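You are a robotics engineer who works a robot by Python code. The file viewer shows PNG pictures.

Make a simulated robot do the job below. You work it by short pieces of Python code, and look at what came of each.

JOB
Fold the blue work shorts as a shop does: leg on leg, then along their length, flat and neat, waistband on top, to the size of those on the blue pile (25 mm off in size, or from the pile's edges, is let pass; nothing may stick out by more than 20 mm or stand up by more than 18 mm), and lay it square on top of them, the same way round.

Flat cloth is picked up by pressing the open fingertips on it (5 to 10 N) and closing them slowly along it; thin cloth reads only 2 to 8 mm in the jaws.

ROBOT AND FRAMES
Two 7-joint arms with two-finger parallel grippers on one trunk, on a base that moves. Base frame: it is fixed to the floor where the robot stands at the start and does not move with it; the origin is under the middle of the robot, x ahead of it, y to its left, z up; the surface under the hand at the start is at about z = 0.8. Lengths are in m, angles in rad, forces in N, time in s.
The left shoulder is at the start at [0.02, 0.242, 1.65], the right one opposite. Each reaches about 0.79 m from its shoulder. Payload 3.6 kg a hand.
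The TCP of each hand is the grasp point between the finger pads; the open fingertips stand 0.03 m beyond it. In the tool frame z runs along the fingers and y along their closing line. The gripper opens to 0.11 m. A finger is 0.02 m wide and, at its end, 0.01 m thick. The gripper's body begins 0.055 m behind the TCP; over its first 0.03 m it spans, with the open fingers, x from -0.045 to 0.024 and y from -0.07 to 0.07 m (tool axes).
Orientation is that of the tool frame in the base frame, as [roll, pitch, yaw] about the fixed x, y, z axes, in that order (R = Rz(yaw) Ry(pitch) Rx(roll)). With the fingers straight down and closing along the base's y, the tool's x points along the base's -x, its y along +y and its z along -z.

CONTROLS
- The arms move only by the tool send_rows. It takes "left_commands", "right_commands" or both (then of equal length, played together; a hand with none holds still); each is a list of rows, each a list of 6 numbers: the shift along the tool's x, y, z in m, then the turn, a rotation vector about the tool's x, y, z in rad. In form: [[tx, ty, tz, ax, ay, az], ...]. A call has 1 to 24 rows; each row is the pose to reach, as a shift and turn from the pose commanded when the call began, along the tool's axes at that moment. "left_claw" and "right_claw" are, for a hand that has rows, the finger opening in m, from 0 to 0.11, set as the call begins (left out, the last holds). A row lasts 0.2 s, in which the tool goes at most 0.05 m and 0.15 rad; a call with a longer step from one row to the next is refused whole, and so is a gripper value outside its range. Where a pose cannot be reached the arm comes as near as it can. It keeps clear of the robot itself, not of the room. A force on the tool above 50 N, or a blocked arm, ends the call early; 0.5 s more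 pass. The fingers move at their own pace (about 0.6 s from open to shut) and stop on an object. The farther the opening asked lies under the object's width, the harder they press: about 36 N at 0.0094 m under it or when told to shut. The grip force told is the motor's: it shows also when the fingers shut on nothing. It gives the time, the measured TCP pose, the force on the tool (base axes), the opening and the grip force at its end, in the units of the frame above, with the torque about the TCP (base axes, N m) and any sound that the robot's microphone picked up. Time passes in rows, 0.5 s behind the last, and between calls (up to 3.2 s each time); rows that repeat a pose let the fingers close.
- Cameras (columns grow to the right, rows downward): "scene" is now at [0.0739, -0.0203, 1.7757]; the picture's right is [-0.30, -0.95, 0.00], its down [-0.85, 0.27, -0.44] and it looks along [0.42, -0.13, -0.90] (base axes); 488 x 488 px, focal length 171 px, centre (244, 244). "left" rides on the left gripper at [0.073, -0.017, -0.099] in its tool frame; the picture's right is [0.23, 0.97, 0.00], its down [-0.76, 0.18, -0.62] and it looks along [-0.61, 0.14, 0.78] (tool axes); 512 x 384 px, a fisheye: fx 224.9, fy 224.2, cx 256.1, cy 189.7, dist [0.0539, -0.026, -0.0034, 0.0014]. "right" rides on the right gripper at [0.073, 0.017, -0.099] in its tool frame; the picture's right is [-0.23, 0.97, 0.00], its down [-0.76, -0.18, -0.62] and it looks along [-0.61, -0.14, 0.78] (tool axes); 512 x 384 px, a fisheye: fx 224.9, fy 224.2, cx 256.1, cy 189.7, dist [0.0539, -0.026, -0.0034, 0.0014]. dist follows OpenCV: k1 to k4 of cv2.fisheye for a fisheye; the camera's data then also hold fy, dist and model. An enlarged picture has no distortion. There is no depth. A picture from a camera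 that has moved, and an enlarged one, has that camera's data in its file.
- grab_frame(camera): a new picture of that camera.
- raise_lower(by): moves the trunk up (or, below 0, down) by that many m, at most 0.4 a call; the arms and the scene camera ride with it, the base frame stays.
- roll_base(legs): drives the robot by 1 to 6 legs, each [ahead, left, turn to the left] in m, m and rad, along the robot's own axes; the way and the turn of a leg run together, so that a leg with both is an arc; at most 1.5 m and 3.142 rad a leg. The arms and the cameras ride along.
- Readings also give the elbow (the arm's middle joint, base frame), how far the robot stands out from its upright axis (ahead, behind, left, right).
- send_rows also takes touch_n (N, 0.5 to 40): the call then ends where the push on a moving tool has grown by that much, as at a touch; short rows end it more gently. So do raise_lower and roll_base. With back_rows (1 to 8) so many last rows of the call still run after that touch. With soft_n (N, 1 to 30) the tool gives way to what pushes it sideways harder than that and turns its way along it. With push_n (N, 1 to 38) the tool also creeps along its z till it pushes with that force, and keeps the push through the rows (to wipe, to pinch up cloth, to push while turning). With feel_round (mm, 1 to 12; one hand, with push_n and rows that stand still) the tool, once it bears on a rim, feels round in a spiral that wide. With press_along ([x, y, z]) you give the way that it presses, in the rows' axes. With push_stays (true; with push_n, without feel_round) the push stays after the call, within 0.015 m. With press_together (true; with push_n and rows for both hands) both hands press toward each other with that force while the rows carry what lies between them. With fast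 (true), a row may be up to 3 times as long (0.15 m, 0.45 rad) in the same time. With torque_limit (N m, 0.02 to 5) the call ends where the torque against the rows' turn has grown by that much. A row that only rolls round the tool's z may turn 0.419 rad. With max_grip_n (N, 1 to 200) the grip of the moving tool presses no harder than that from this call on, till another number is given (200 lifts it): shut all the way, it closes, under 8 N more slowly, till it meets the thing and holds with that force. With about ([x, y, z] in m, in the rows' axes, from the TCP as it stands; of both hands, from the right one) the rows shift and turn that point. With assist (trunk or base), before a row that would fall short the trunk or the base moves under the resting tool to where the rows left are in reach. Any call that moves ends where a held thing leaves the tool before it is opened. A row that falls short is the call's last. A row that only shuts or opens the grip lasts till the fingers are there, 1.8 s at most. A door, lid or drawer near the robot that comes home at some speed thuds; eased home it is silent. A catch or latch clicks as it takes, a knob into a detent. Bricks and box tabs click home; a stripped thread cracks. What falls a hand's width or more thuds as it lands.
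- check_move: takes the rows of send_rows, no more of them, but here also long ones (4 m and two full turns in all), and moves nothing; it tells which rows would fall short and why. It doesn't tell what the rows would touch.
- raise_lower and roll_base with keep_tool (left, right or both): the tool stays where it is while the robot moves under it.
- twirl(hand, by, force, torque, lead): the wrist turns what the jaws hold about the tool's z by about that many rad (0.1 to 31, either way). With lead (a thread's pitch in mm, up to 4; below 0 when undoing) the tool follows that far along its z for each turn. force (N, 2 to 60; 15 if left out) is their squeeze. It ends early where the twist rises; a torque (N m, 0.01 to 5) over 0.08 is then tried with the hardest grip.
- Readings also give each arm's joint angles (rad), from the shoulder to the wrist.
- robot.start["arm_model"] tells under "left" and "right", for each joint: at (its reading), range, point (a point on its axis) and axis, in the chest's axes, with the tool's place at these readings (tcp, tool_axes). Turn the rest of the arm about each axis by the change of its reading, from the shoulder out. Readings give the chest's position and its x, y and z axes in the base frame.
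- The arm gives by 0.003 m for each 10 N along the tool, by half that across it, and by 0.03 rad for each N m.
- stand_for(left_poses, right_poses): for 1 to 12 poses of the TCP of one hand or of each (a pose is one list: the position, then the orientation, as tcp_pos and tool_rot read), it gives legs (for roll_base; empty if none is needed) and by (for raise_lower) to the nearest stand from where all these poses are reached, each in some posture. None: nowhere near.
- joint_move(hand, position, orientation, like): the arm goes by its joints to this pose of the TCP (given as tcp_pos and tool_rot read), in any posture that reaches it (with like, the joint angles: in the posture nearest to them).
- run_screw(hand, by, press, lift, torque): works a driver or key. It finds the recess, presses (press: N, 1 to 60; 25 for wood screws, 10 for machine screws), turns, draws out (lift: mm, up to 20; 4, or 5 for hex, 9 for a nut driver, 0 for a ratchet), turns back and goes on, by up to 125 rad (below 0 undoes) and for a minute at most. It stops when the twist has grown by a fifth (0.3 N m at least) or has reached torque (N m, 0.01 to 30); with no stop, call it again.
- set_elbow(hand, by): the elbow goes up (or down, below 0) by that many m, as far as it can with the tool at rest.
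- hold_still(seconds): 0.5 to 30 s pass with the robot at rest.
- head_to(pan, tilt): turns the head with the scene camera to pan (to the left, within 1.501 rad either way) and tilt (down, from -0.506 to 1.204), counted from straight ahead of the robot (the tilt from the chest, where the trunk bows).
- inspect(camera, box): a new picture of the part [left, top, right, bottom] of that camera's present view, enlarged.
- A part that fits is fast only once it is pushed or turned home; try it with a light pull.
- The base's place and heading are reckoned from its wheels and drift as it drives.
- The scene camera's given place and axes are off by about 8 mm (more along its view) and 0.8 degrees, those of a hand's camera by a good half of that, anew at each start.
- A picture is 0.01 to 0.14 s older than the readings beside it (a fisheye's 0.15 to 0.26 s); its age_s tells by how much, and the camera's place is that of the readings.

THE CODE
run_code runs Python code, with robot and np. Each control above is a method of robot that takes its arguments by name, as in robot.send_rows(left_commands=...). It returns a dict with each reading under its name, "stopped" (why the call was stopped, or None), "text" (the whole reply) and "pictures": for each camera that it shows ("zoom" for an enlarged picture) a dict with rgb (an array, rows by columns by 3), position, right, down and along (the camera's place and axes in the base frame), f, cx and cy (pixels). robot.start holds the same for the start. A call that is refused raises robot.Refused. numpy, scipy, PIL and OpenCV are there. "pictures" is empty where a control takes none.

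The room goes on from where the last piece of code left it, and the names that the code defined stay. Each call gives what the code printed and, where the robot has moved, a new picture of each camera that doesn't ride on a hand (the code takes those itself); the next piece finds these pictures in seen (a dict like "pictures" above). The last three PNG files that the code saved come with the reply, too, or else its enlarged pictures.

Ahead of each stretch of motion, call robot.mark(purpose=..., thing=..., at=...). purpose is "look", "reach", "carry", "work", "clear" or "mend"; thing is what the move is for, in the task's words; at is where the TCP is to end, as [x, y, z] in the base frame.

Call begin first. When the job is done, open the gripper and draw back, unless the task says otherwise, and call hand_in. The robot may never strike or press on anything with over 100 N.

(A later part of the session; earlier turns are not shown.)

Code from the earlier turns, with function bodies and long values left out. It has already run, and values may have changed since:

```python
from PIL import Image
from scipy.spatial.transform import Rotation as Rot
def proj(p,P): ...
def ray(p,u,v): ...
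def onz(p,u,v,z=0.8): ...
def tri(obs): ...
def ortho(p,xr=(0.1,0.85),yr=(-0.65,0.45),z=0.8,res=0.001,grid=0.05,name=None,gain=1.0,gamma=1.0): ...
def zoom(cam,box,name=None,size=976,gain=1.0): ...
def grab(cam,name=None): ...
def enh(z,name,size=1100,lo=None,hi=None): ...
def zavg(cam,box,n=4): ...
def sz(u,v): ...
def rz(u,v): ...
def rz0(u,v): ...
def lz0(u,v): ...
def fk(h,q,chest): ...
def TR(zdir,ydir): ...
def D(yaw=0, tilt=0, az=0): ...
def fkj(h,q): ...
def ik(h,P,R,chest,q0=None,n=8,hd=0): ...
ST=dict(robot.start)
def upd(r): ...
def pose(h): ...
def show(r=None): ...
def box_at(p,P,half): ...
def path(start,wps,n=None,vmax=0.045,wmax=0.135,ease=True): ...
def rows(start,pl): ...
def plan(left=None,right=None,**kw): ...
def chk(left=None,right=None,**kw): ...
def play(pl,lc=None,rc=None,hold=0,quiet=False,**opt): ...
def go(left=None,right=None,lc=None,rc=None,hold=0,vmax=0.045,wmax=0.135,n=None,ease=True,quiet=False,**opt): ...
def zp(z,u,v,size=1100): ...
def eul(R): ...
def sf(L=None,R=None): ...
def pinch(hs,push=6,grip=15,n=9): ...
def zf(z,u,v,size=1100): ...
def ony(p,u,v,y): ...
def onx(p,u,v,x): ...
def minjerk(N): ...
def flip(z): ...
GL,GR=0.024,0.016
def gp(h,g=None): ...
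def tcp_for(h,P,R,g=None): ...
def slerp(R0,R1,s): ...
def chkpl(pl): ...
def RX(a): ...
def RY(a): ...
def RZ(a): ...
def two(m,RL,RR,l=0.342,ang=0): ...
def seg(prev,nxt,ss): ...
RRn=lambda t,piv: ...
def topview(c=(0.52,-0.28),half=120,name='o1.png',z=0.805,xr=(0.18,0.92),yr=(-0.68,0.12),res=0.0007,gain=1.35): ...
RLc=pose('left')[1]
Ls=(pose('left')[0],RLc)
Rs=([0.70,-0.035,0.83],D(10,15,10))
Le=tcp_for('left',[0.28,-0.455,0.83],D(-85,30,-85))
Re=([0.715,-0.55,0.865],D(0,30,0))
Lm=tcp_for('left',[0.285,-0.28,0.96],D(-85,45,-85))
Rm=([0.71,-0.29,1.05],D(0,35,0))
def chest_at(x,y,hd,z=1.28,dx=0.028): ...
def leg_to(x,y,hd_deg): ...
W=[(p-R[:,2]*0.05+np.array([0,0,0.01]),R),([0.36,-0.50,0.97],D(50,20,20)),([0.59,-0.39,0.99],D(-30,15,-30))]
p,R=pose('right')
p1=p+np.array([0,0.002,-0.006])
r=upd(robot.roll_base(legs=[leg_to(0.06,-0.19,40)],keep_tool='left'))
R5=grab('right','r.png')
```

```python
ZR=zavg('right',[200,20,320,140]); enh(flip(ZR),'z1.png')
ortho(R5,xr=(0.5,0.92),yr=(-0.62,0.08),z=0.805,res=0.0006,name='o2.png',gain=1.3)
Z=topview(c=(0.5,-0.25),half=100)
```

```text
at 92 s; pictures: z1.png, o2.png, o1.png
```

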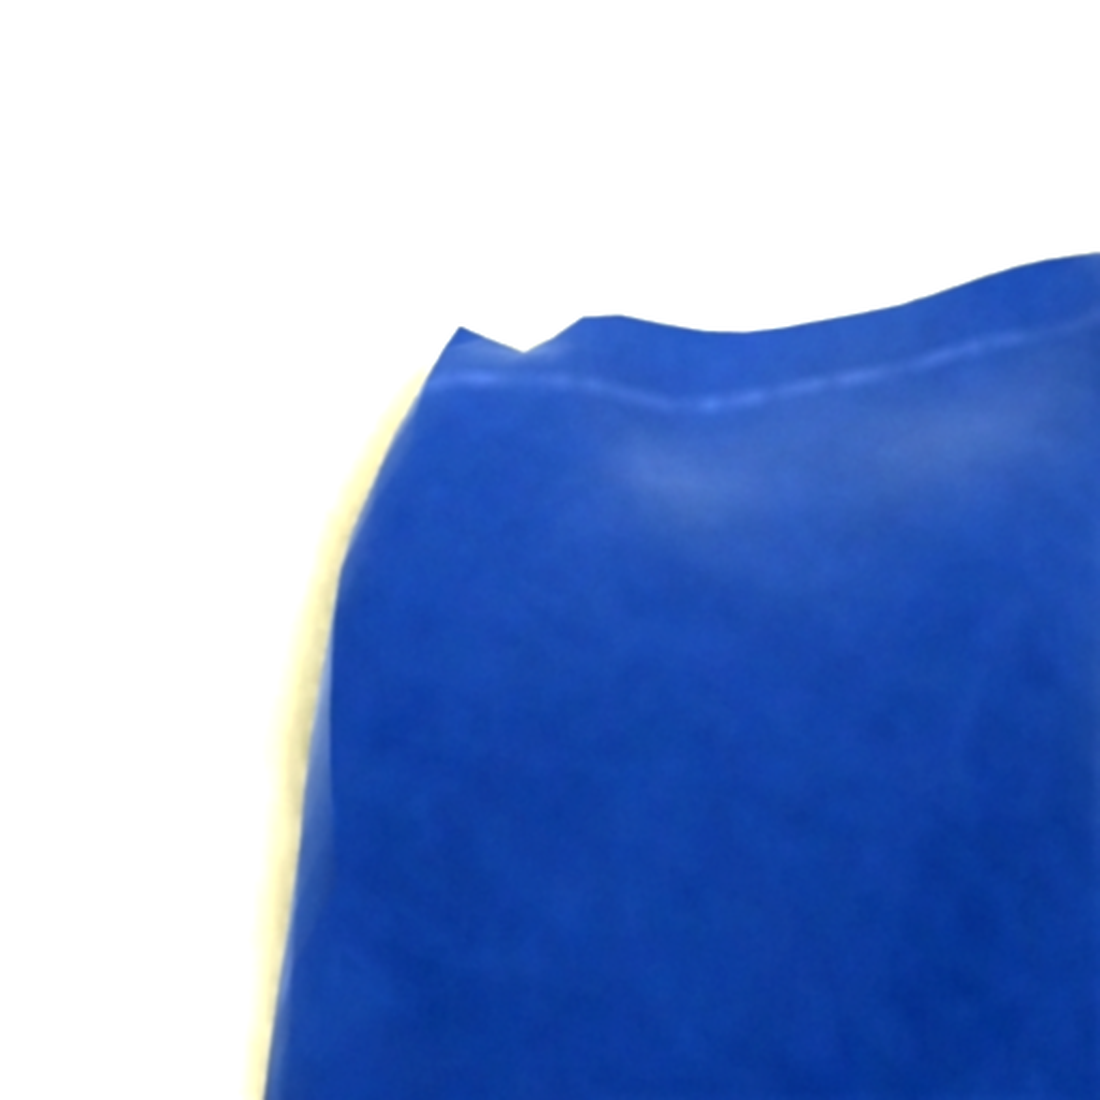

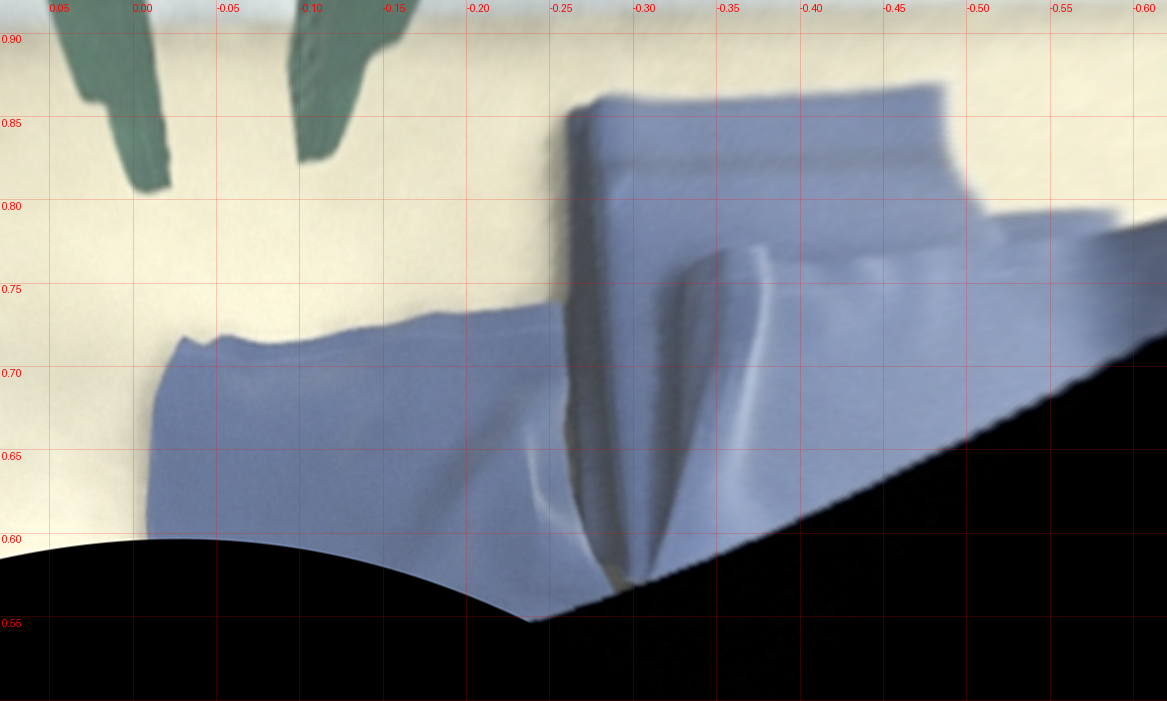

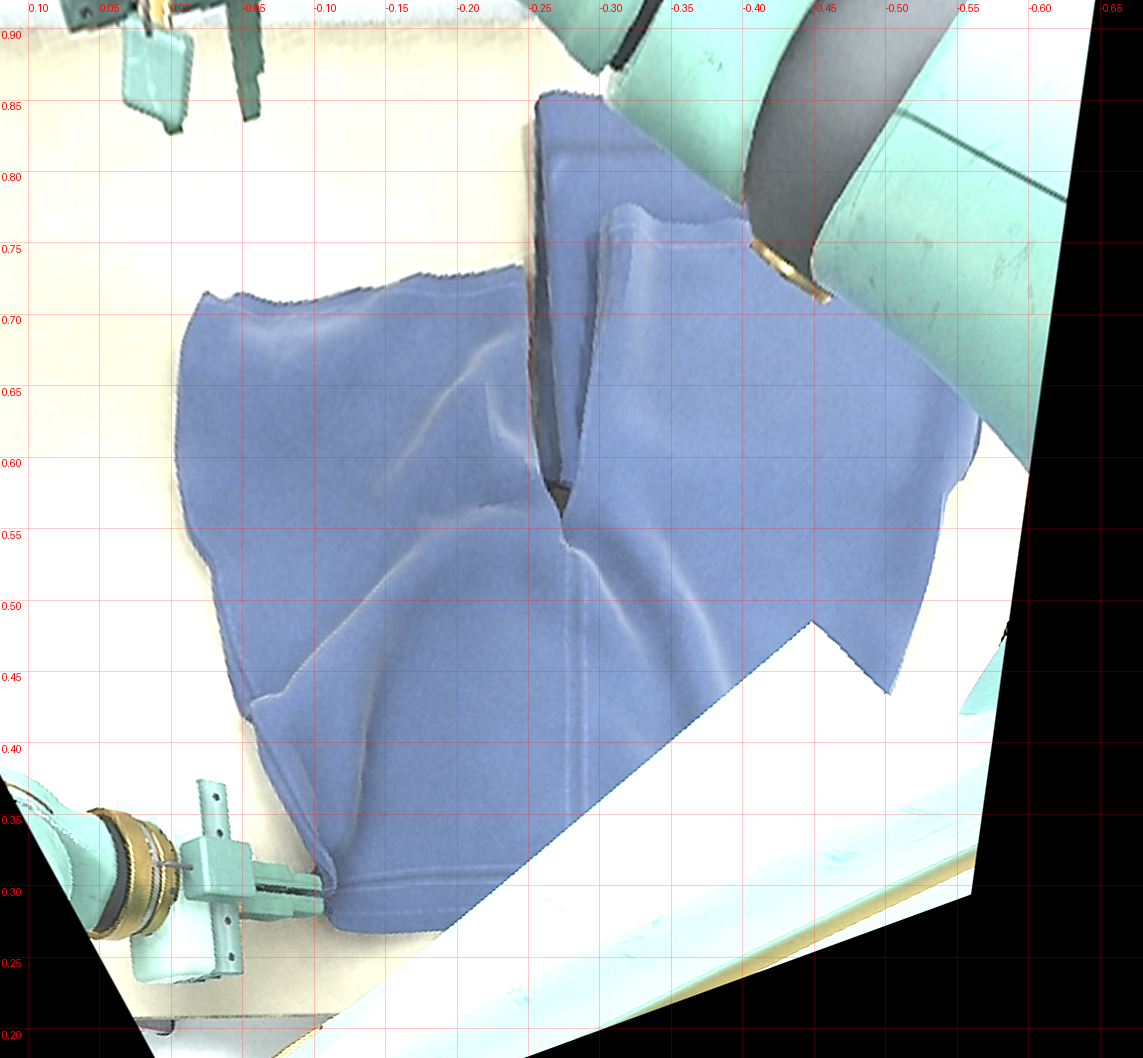

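```python
Rp=D(3,6,3); tip=np.array([0.657,-0.028,0.80])
W=[(tip-Rp[:,2]*0.075,Rp)]
chk(right=W+[(tip-Rp[:,2]*0.03,Rp)])
robot.mark(purpose='reach',thing='side seam at the hem of the left leg',at=[float(v) for v in tip-Rp[:,2]*0.03])
go(right=W,rc=0.05,vmax=0.035)
R6=grab('right')
ortho(R6,xr=(0.58,0.78),yr=(-0.15,0.07),z=0.805,res=0.00025,grid=0.02,name='o2.png',gain=1.3)
```

```text
5 rows: every row is in reach
  >> ["right joints allow a turn about the tool's z of: [1.396, -4.712]"]
stopped: None
left [ 0.2839 -0.09    0.8523] z [ 0.07 -0.67 -0.74] y [1.  0.1 0. ] F [0.8, -0.5, -1.7] gap 0.0035 grip 9.9 q [ 0.17  0.04 -0.74  1.72  1.47 -1.96 -0.7 ] el [-0.02  0.05  0.97]
right [ 0.6493 -0.0279  0.8745] z [ 0.1   0.   -0.99] y [-0.05  1.   -0.  ] F [0.2, -0.4, 0.5] gap 0.05 grip 0.0 q [ 0.84  0.37 -0.72  1.12  1.22 -1.87  1.66] el [ 0.48 -0.28  1.08]
t 93.5 base [0.0586, -0.1913, 0.7] chest [0.0817, -0.177, 1.2796] [0.7608, 0.6444, -0.0775]
at 93 s; pictures: scene, o2.png
```

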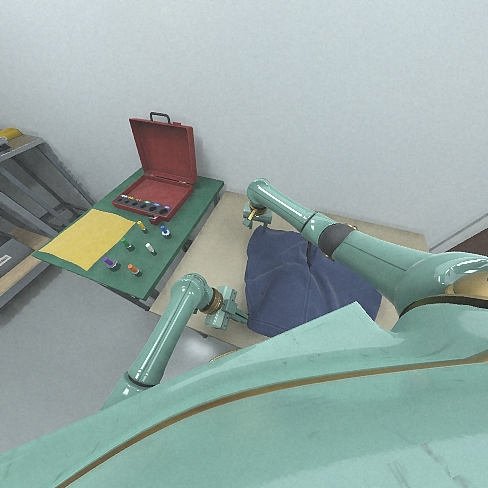

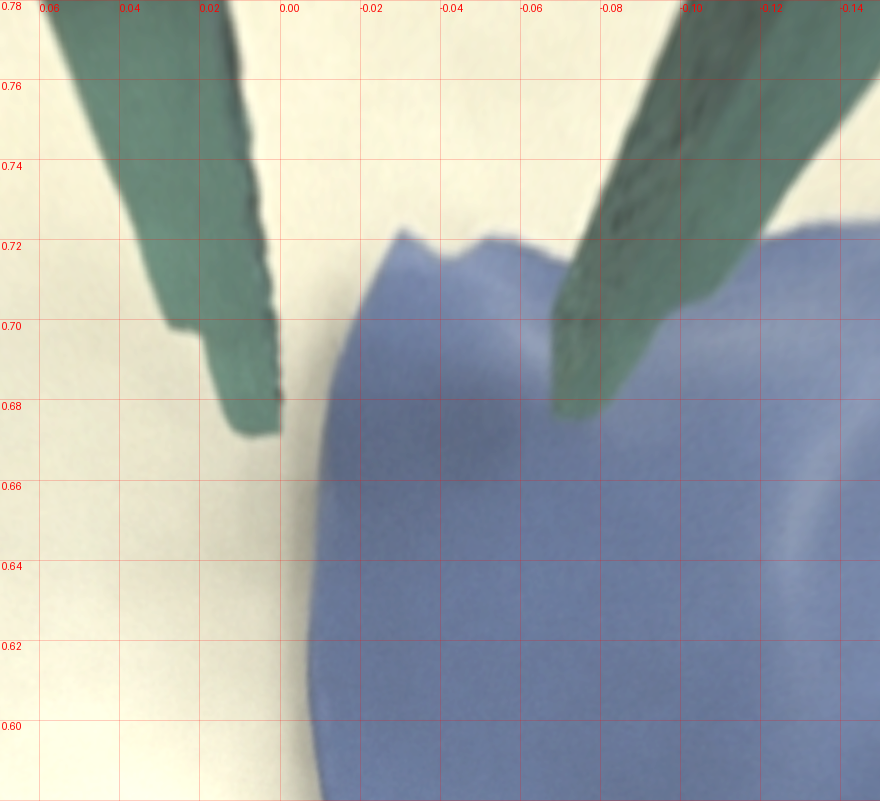

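```python
r=go(right=[(tip-Rp[:,2]*0.045,Rp),(tip-Rp[:,2]*0.024,Rp)],vmax=0.008,touch_n=4,quiet=True)
print(pose('right')[0])
r=pinch(['right'],grip=30,n=7)
ZR=zoom('right',[170,60,340,230]); enh(flip(ZR),'z1.png')
```

```text
>> ["right joints allow a turn about the tool's z of: [1.571, -4.538]", "stopped in row 7 (right hand): the force on the tool changed by as much as was asked; the commanded pose now lies on the row's line, as far along as the tool got"]
[ 0.653  -0.0281  0.836 ]
["right joints allow a turn about the tool's z of: [1.571, -4.538]"]
stopped: None
left [ 0.2835 -0.0901  0.8533] z [ 0.07 -0.67 -0.74] y [1.  0.1 0. ] F [1.0, -0.5, -2.1] gap 0.0035 grip 10.3 q [ 0.17  0.04 -0.74  1.72  1.47 -1.96 -0.7 ] el [-0.02  0.05  0.97]
right [ 0.6535 -0.0275  0.8359] z [ 0.1   0.   -0.99] y [-0.05  1.   -0.  ] F [0.7, -0.4, 5.9] gap 0.0035 grip 35.9 q [ 0.84  0.33 -0.74  0.96  1.12 -1.7   1.53] el [ 0.48 -0.27  1.08]
t 99.0 base [0.0586, -0.1913, 0.7] chest [0.0812, -0.1773, 1.2797] [0.7608, 0.6444, -0.077]
at 99 s; pictures: scene, z1.png
```

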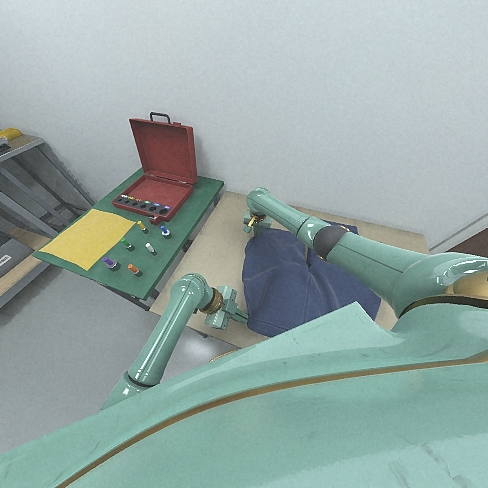

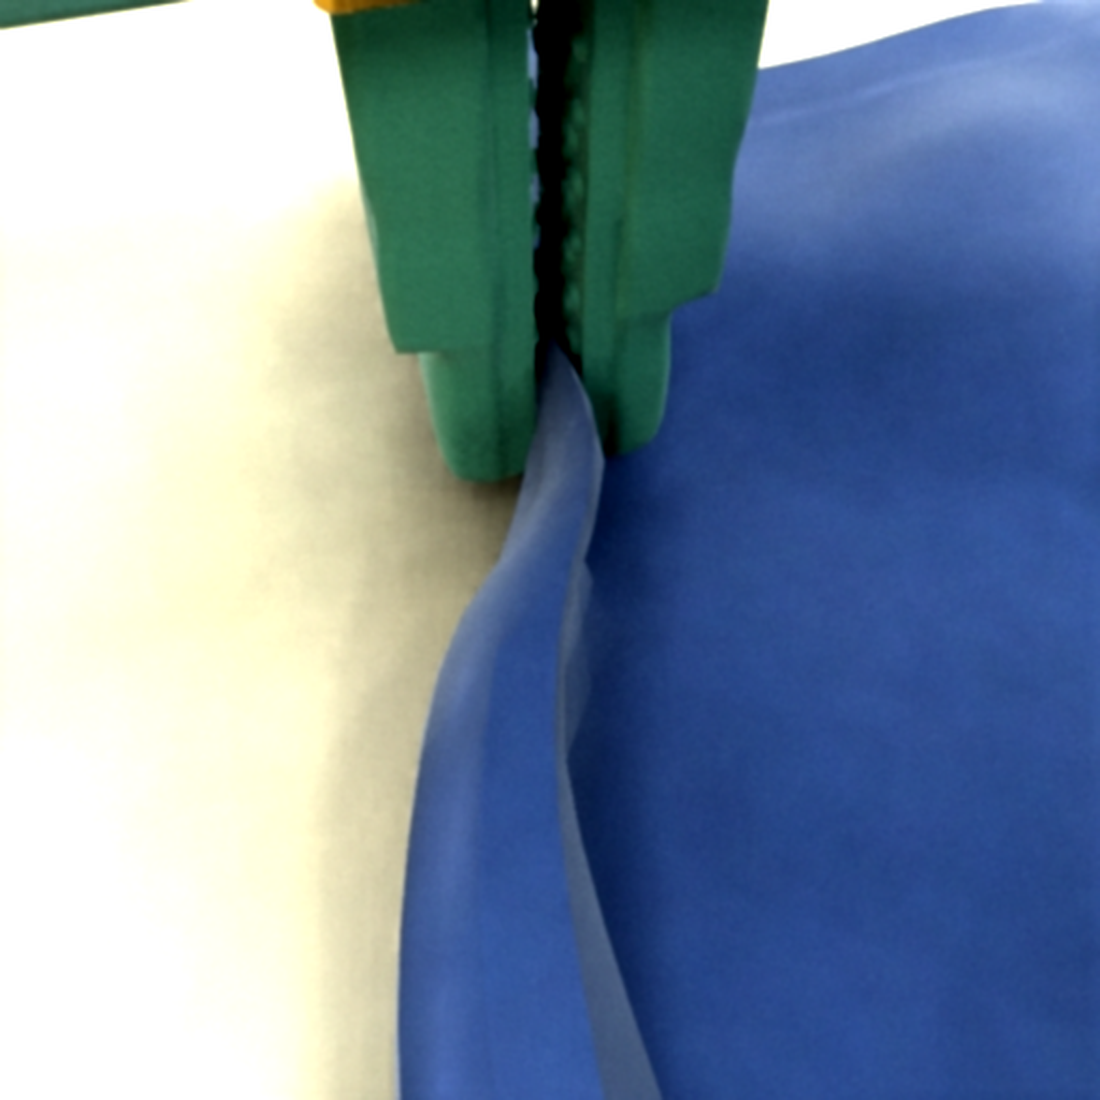

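```python
GR=0.028
a0,b0=gp('left'),gp('right'); print(a0,b0)
yc=-0.282
def arc(p0,x1,h,th,y1=None):
    r=p0[1]-yc; s=th/(np.pi/2)
    return np.array([p0[0]+(x1-p0[0])*min(1,s*1.2),yc+r*np.cos(th),p0[2]+(h-p0[2])*np.sin(th)])
RL1=D(-88,42,-88); RR1=D(0,12,0)
N=16; ss=0.5*minjerk(N)+0.5*np.arange(1,N+1)/N
pl={'left':[tcp_for('left',arc(a0,0.285,0.955,s*np.pi/2),slerp(pose('left')[1],RL1,s)) for s in ss],
    'right':[tcp_for('right',arc(b0,0.678,1.02,s*np.pi/2),slerp(pose('right')[1],RR1,s)) for s in ss]}
chkpl(pl); print([round(float(np.linalg.norm((a[0]+a[1][:,2]*GL)-(b[0]+b[1][:,2]*GR))),3) for a,b in zip(pl['left'],pl['right'])])
```

```text
[ 0.2851525  -0.10616296  0.8355447 ] [ 0.65643141 -0.0273623   0.80805421]
left max step 0.022 0.006
right max step 0.033 0.01
left hand would fall short: row 14, 15, 16 (row 14: the arm would meet the robot's body; short by 0.016 m and 0.0 rad; the last pose is in reach with the trunk moved by 0.05 m; with assist the robot looks for a place from which the rows are in reach)
[0.381, 0.382, 0.382, 0.383, 0.385, 0.386, 0.388, 0.39, 0.392, 0.394, 0.396, 0.398, 0.398, 0.398, 0.398, 0.398]
at 99 s; pictures: scene
```

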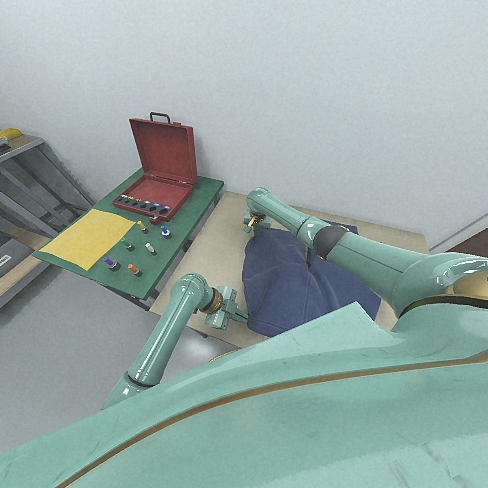

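```python
a1=np.array([0.287,-0.160,0.918]); b1=np.array([0.678,-0.128,0.992])
def arc2(p0,p1,s,thm=0.9):
    th=s*thm
    return np.array([p0[0]+(p1[0]-p0[0])*s,p0[1]+(p1[1]-p0[1])*(1-np.cos(th))/(1-np.cos(thm)),p0[2]+(p1[2]-p0[2])*np.sin(th)/np.sin(thm)])
N=10; ss=0.5*minjerk(N)+0.5*np.arange(1,N+1)/N
pl={'left':[tcp_for('left',arc2(a0,a1,s),slerp(pose('left')[1],D(-82,40,-82),s)) for s in ss],
    'right':[tcp_for('right',arc2(b0,b1,s),slerp(pose('right')[1],D(5,10,5),s)) for s in ss]}
chkpl(pl)
robot.mark(purpose='work',thing='blue work shorts: fold leg on leg',at=[0.68,-0.53,0.87])
r=play(pl,max_grip_n=200)
grab('right','r.png'); S=grab('scene'); Z=zoom('scene',box_at(S,[0.5,-0.18,0.88],85)); enh(Z,'z1.png')
```

```text
left max step 0.015 0.008
right max step 0.031 0.011
every row is in reach
  >> ["left joints allow a turn about the tool's z of: [2.793, -1.396]", "right joints allow a turn about the tool's z of: [1.047, -5.061]"]
stopped: None
left [ 0.2849 -0.1442  0.9356] z [ 0.09 -0.64 -0.76] y [0.99 0.14 0.  ] F [0.9, 0.3, -2.2] gap 0.0035 grip 10.9 q [ 0.23 -0.01 -0.91  1.96  1.49 -2.11 -0.25] el [0.01 0.04 0.97]
right [ 0.6724 -0.1299  1.0166] z [ 0.17  0.02 -0.99] y [-0.08  1.    0.  ] F [-0.6, -0.4, -0.8] gap 0.0032 grip 35.4 q [ 0.83  0.74 -0.58  1.65  1.71 -2.34  1.95] el [ 0.52 -0.38  1.12]
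t 101.5 base [0.0586, -0.1913, 0.7] chest [0.0817, -0.1772, 1.2796] [0.7607, 0.6444, -0.0774]
at 102 s; pictures: scene, r.png, z1.png
```

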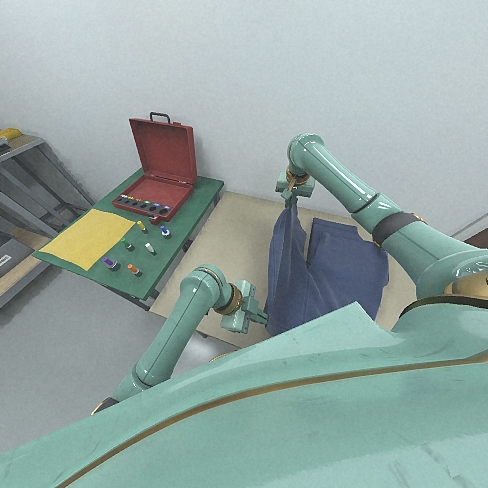

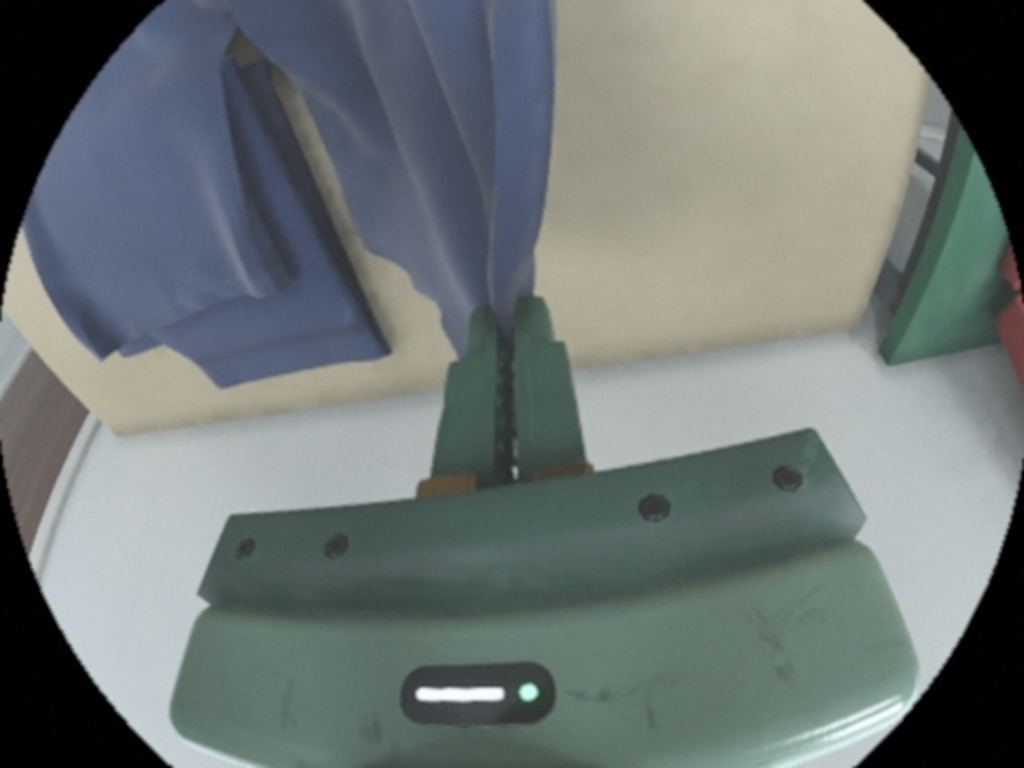

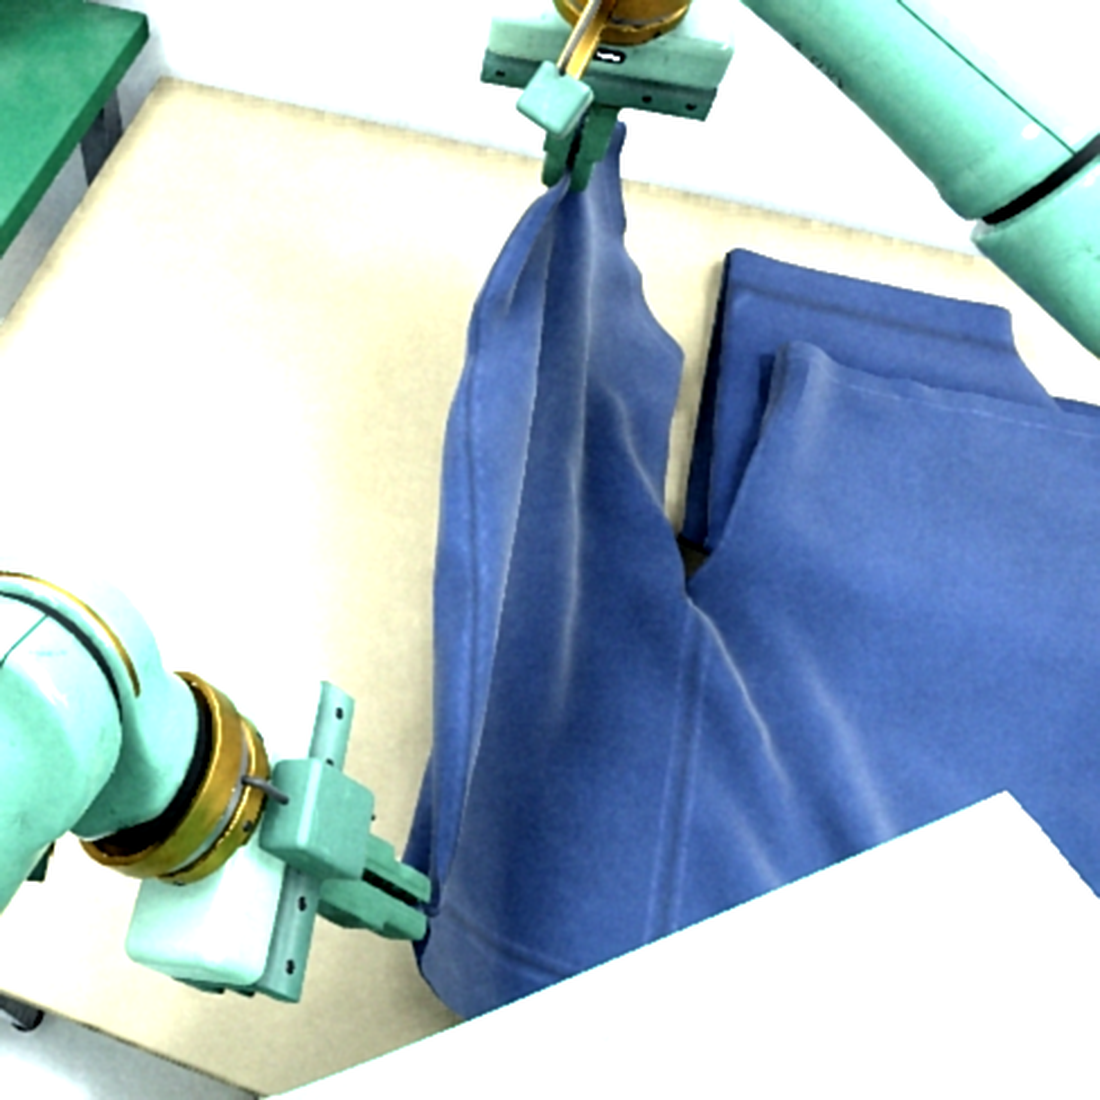

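```python
def base_for(h,target,hd_deg):
    bx,by,bh=ST['robot x, y, heading']; rel=gp(h)[:2]-np.array([bx,by]); Q=RZ(hd_deg-np.degrees(bh))[:2,:2]
    return np.array(target)-Q@rel
bt=base_for('left',[0.286,-0.405],30); print(bt)
r=upd(robot.roll_base(legs=[leg_to(bt[0],bt[1],30)])); show(r); print(gp('left'),gp('right'))
grab('right','r.png'); grab('left','l.png'); S=grab('scene'); Z=zoom('scene',box_at(S,[0.5,-0.40,0.85],95)); enh(Z,'z1.png')
```

```text
[ 0.05550068 -0.39614985]
stopped: None
left [ 0.2916 -0.3928  0.936 ] z [-0.03 -0.64 -0.77] y [ 1.   -0.04 -0.  ] F [1.0, -0.5, -1.9] gap 0.0035 grip 10.1 q [ 0.23 -0.01 -0.91  1.96  1.49 -2.11 -0.24] el [ 0.05 -0.16  0.97]
right [ 0.6758 -0.4474  1.0163] z [ 0.17 -0.01 -0.99] y [0.09 1.   0.  ] F [-0.7, -0.4, -0.4] gap 0.0032 grip 35.7 q [ 0.83  0.74 -0.58  1.65  1.7  -2.33  1.94] el [ 0.48 -0.67  1.12]
t 104.3 base [0.0605, -0.4009, 0.53] chest [0.0854, -0.3895, 1.2796] [0.863, 0.4993, -0.0772]
[ 0.29096497 -0.4081746   0.91758211] [ 0.68060414 -0.44779164  0.988718  ]
at 104 s; pictures: scene, r.png, l.png, z1.png
```

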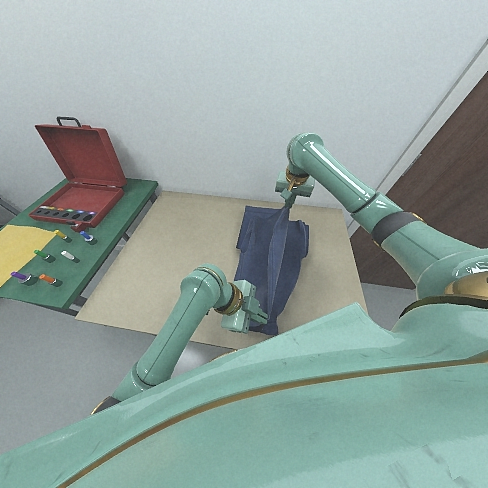

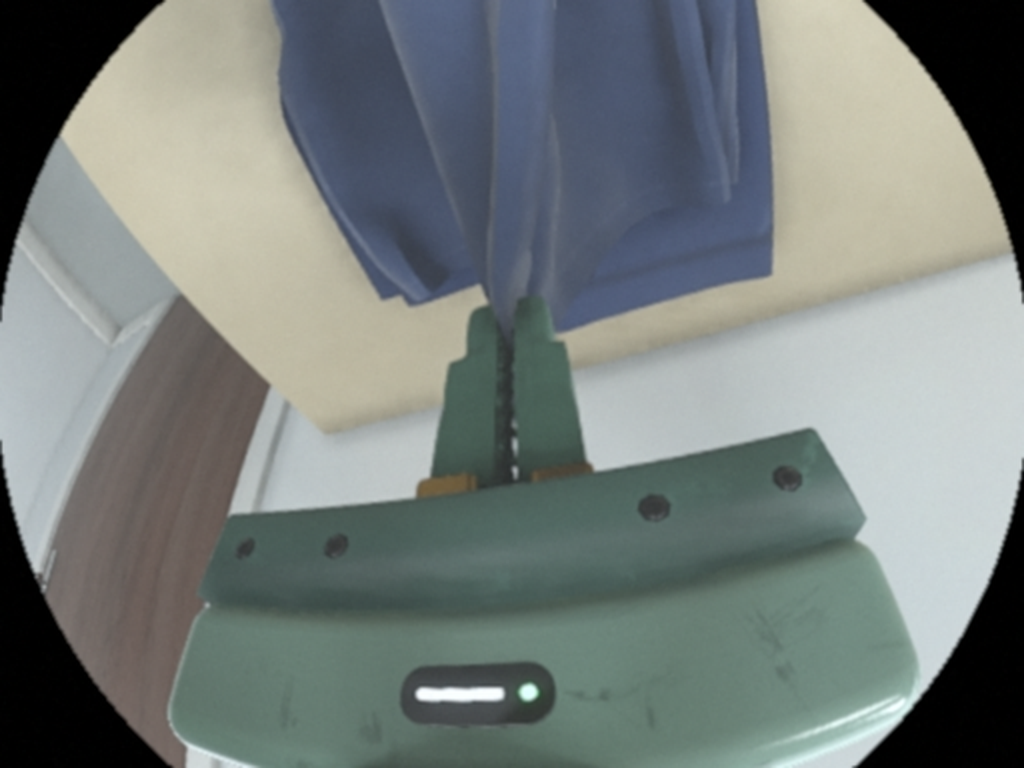

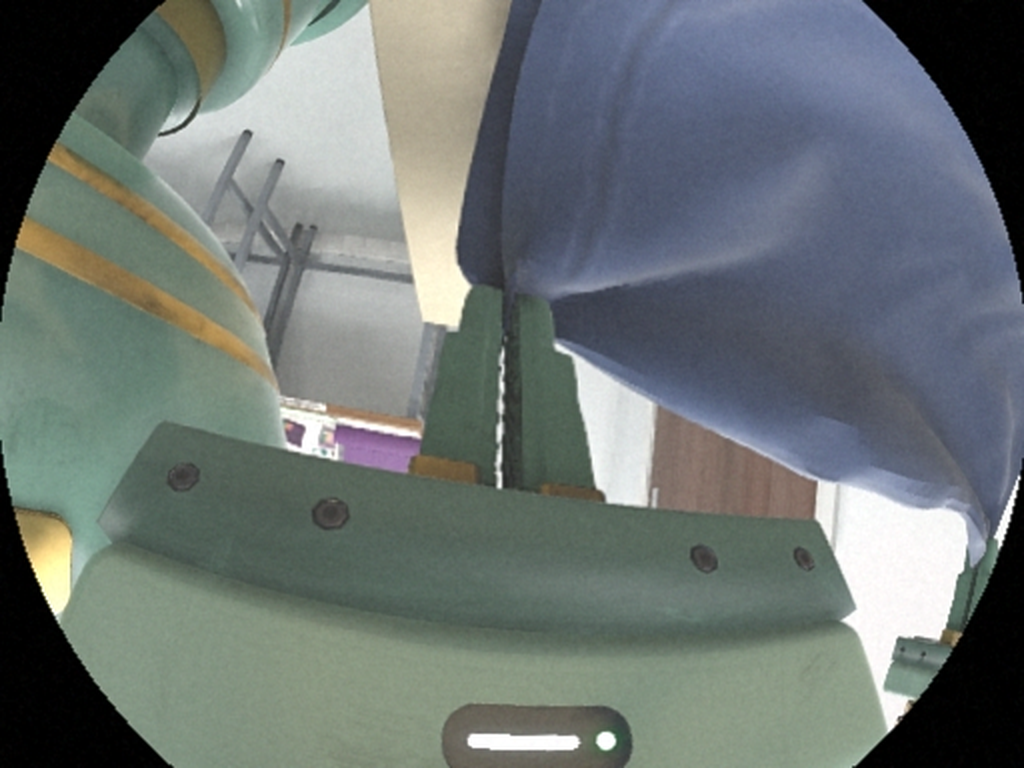

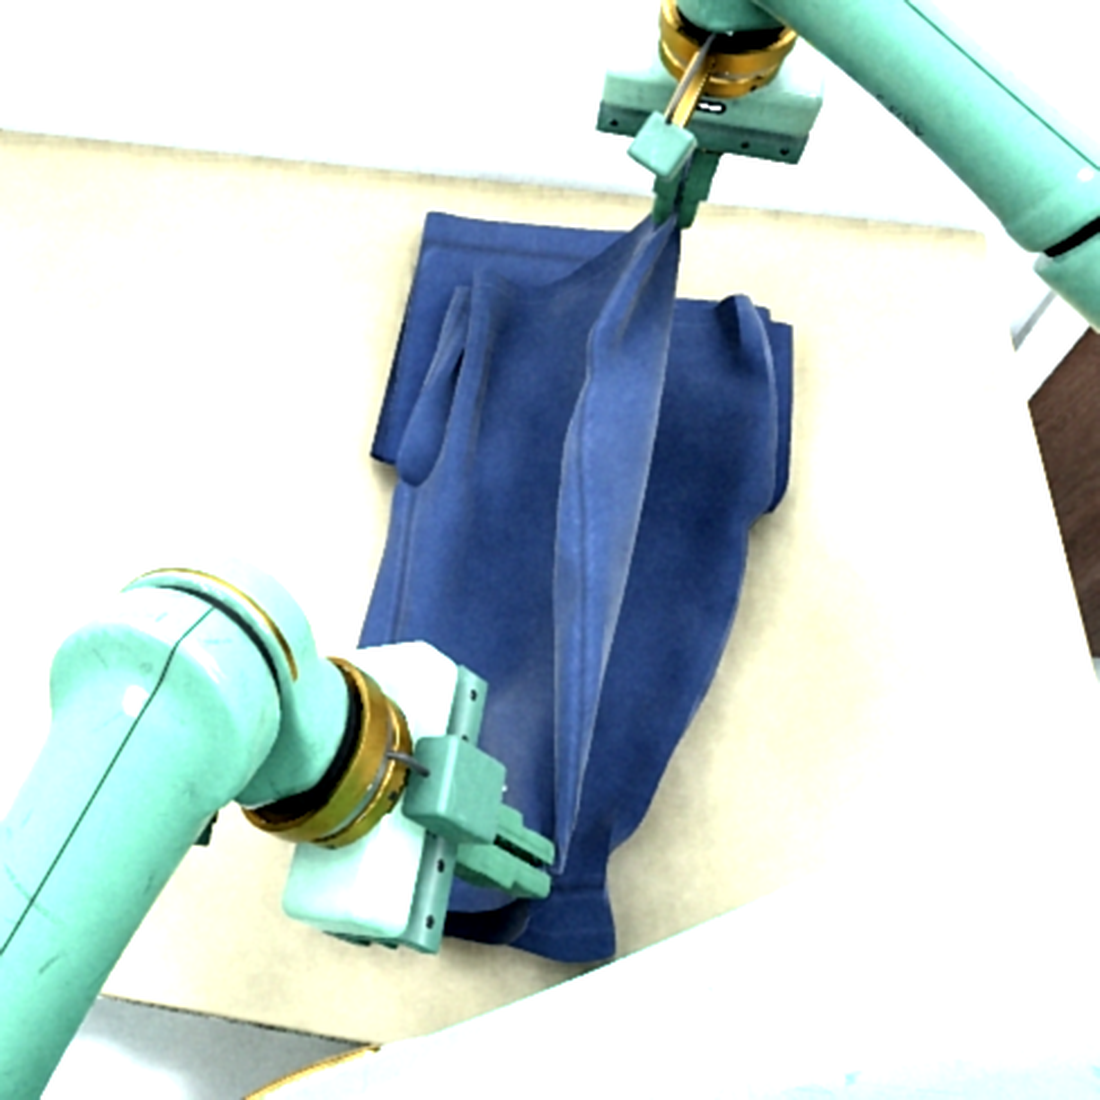

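```python
Z=zavg('scene',box_at(S,[0.5,-0.42,0.82],85),n=2)
A=ortho(Z,xr=(0.2,0.9),yr=(-0.65,-0.2),z=0.81,res=0.0007,gain=1.4)
B=ortho(Z,xr=(0.2,0.9),yr=(-0.65,-0.2),z=0.835,res=0.0007,gain=1.4)
Wd=Image.new('RGB',(A.width*2,A.height)); Wd.paste(A,(0,0)); Wd.paste(B,(A.width,0)); Wd.save('o1.png')
R7=grab('right'); ortho(R7,xr=(0.55,0.9),yr=(-0.65,-0.2),z=0.835,res=0.0005,gain=1.4,name='o2.png')
for h in ['left','right']:
    p,R=pose(h); print(h,(proj(Z,p+R[:,2]*0.03)*1100/488).round())
enh(Z,'z1.png')
```

```text
left [527. 885.]
right [668. 142.]
at 104 s; pictures: o1.png, o2.png, z1.png
```

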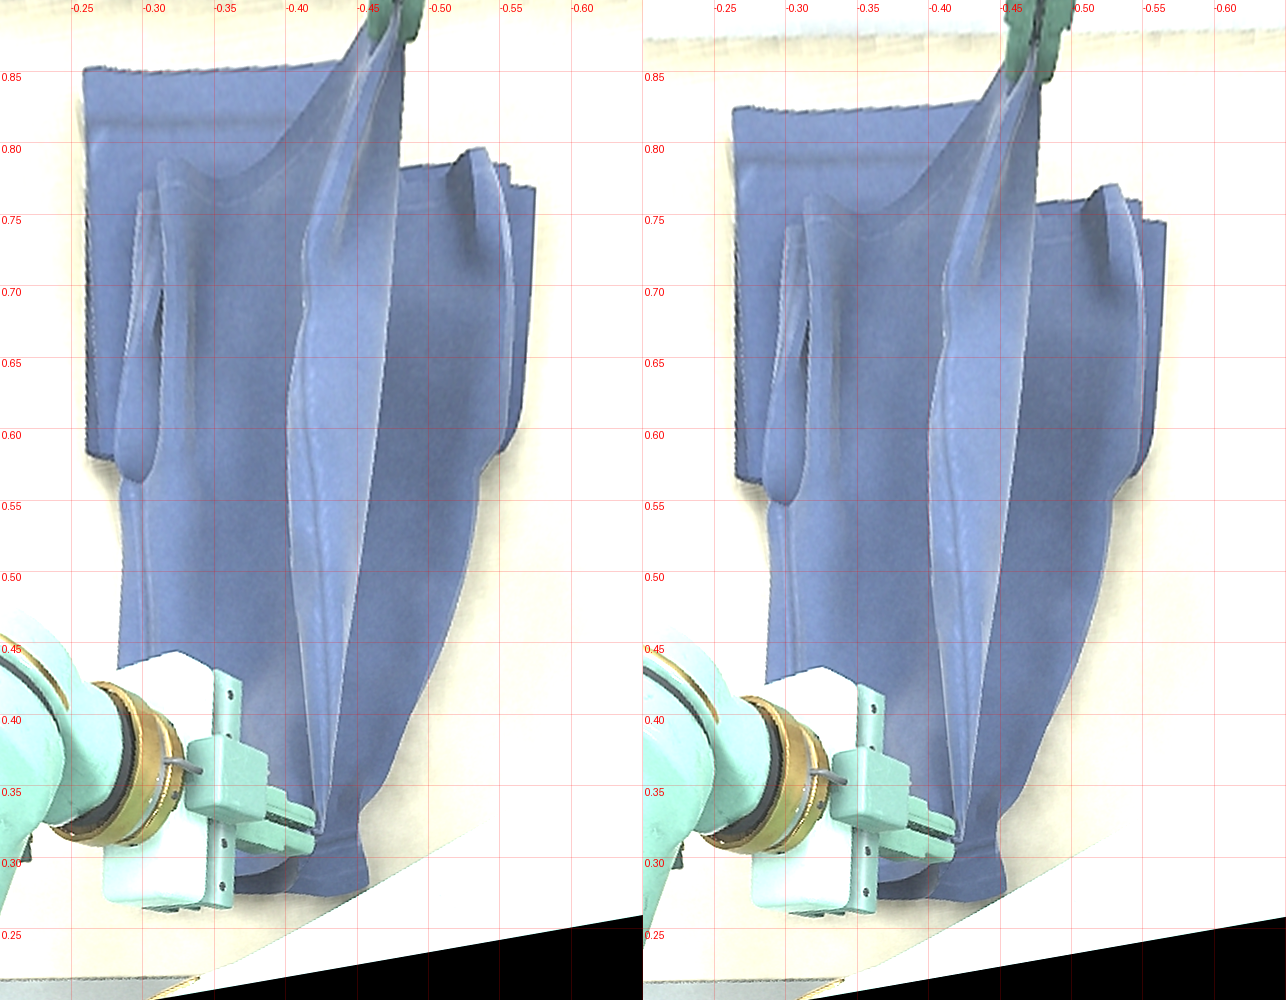

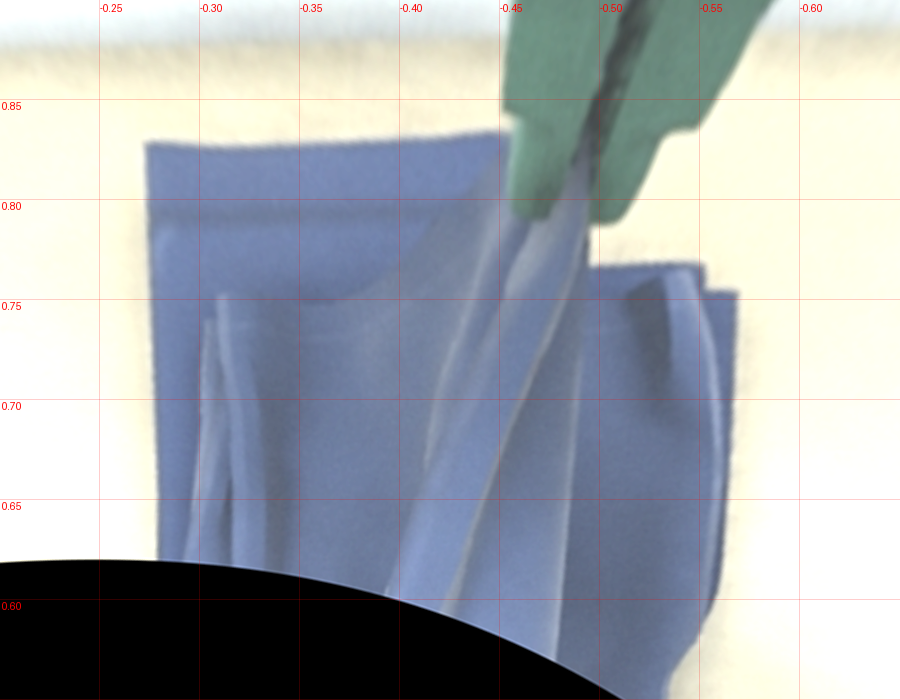

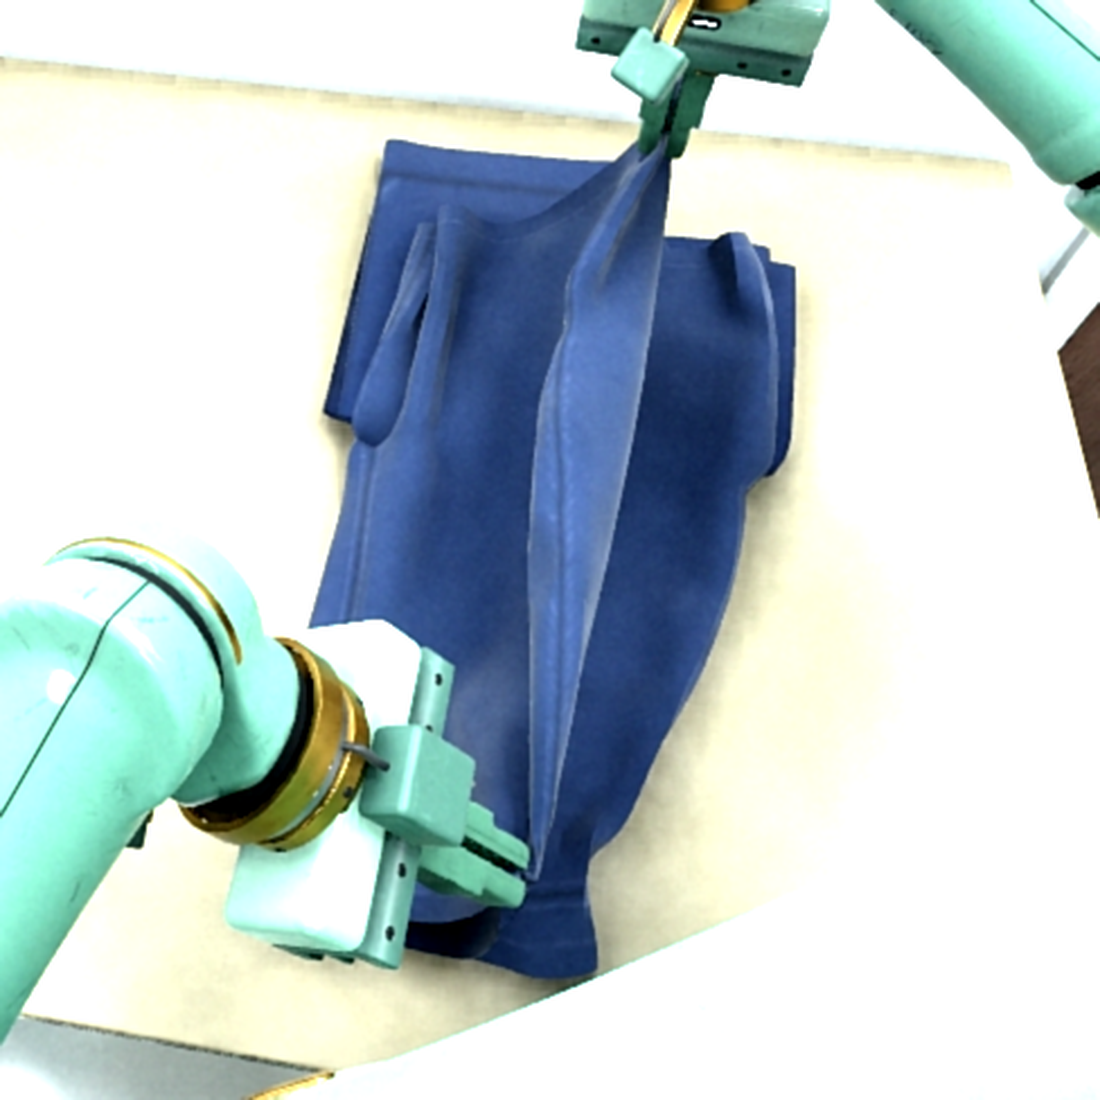

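```python
a0,b0=gp('left'),gp('right')
a1=np.array([0.295,-0.452,0.828]); b1=np.array([0.682,-0.525,0.862])
def land(p0,p1,s,k=0.6):
    # outward first, then down
    sy=k*np.sin(s*np.pi/2)+(1-k)*s; sz=k*(1-np.cos(s*np.pi/2))+(1-k)*s
    return np.array([p0[0]+(p1[0]-p0[0])*s,p0[1]+(p1[1]-p0[1])*sy,p0[2]+(p1[2]-p0[2])*sz])
def mk(RL1,RR1,N=12):
    ss=0.5*minjerk(N)+0.5*np.arange(1,N+1)/N
    return {'left':[tcp_for('left',land(a0,a1,s,0.3),slerp(pose('left')[1],RL1,s)) for s in ss],
     'right':[tcp_for('right',land(b0,b1,s,0.3),slerp(pose('right')[1],RR1,s)) for s in ss]}
for RL1 in [D(-90,40,-90),D(-90,20,-90),D(-90,0,-90),D(-90,20,-130)]:
    chkpl(mk(RL1,RX(55)@D(0,8,0)))
```

```text
left max step 0.012 0.005
right max step 0.021 0.114
every row is in reach
left max step 0.012 0.041
right max step 0.021 0.114
every row is in reach
left max step 0.013 0.083
right max step 0.021 0.114
every row is in reach
left max step 0.013 0.056
right max step 0.021 0.114
every row is in reach
at 104 s; pictures: scene
```

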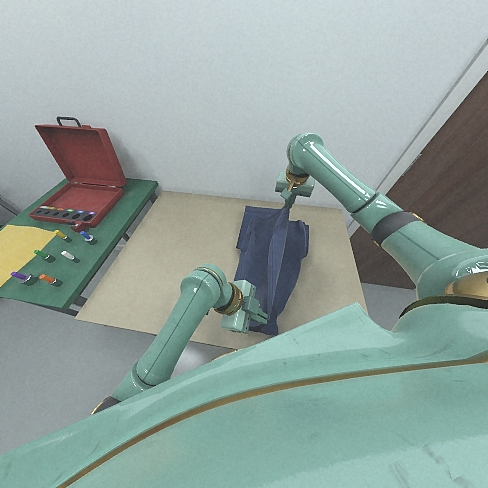

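```python
pl=mk(D(-90,0,-90),RX(55)@D(0,8,0))
robot.mark(purpose='work',thing='blue work shorts: fold leg on leg',at=[float(v) for v in pl['right'][-1][0]])
r=play(pl)
grab('right','r.png'); grab('left','l.png'); S=grab('scene'); Z=zavg('scene',box_at(S,[0.5,-0.42,0.82],85),n=2); enh(Z,'z1.png')
```

```text
>> ["left joints allow a turn about the tool's z of: [3.316, 0.0]", "right joints allow a turn about the tool's z of: [2.967, -3.491]"]
stopped: None
left [ 0.2954 -0.4516  0.8528] z [ 0.  0. -1.] y [1. 0. 0.] F [0.5, -0.5, 0.3] gap 0.0035 grip 9.8 q [ 0.74 -0.28 -1.7   1.48  1.35 -2.01  0.36] el [ 0.19 -0.18  1.05]
right [ 0.6779 -0.5464  0.8784] z [ 0.14  0.81 -0.57] y [0.   0.57 0.82] F [0.0, 0.1, -0.2] gap 0.0032 grip 36.3 q [ 0.19  0.61  0.24  1.19  1.97 -1.53  0.46] el [ 0.36 -0.72  1.03]
t 107.9 base [0.0606, -0.4006, 0.53] chest [0.0852, -0.3887, 1.2798] [0.8629, 0.4995, -0.0773]
at 108 s; pictures: scene, r.png, l.png, z1.png
```

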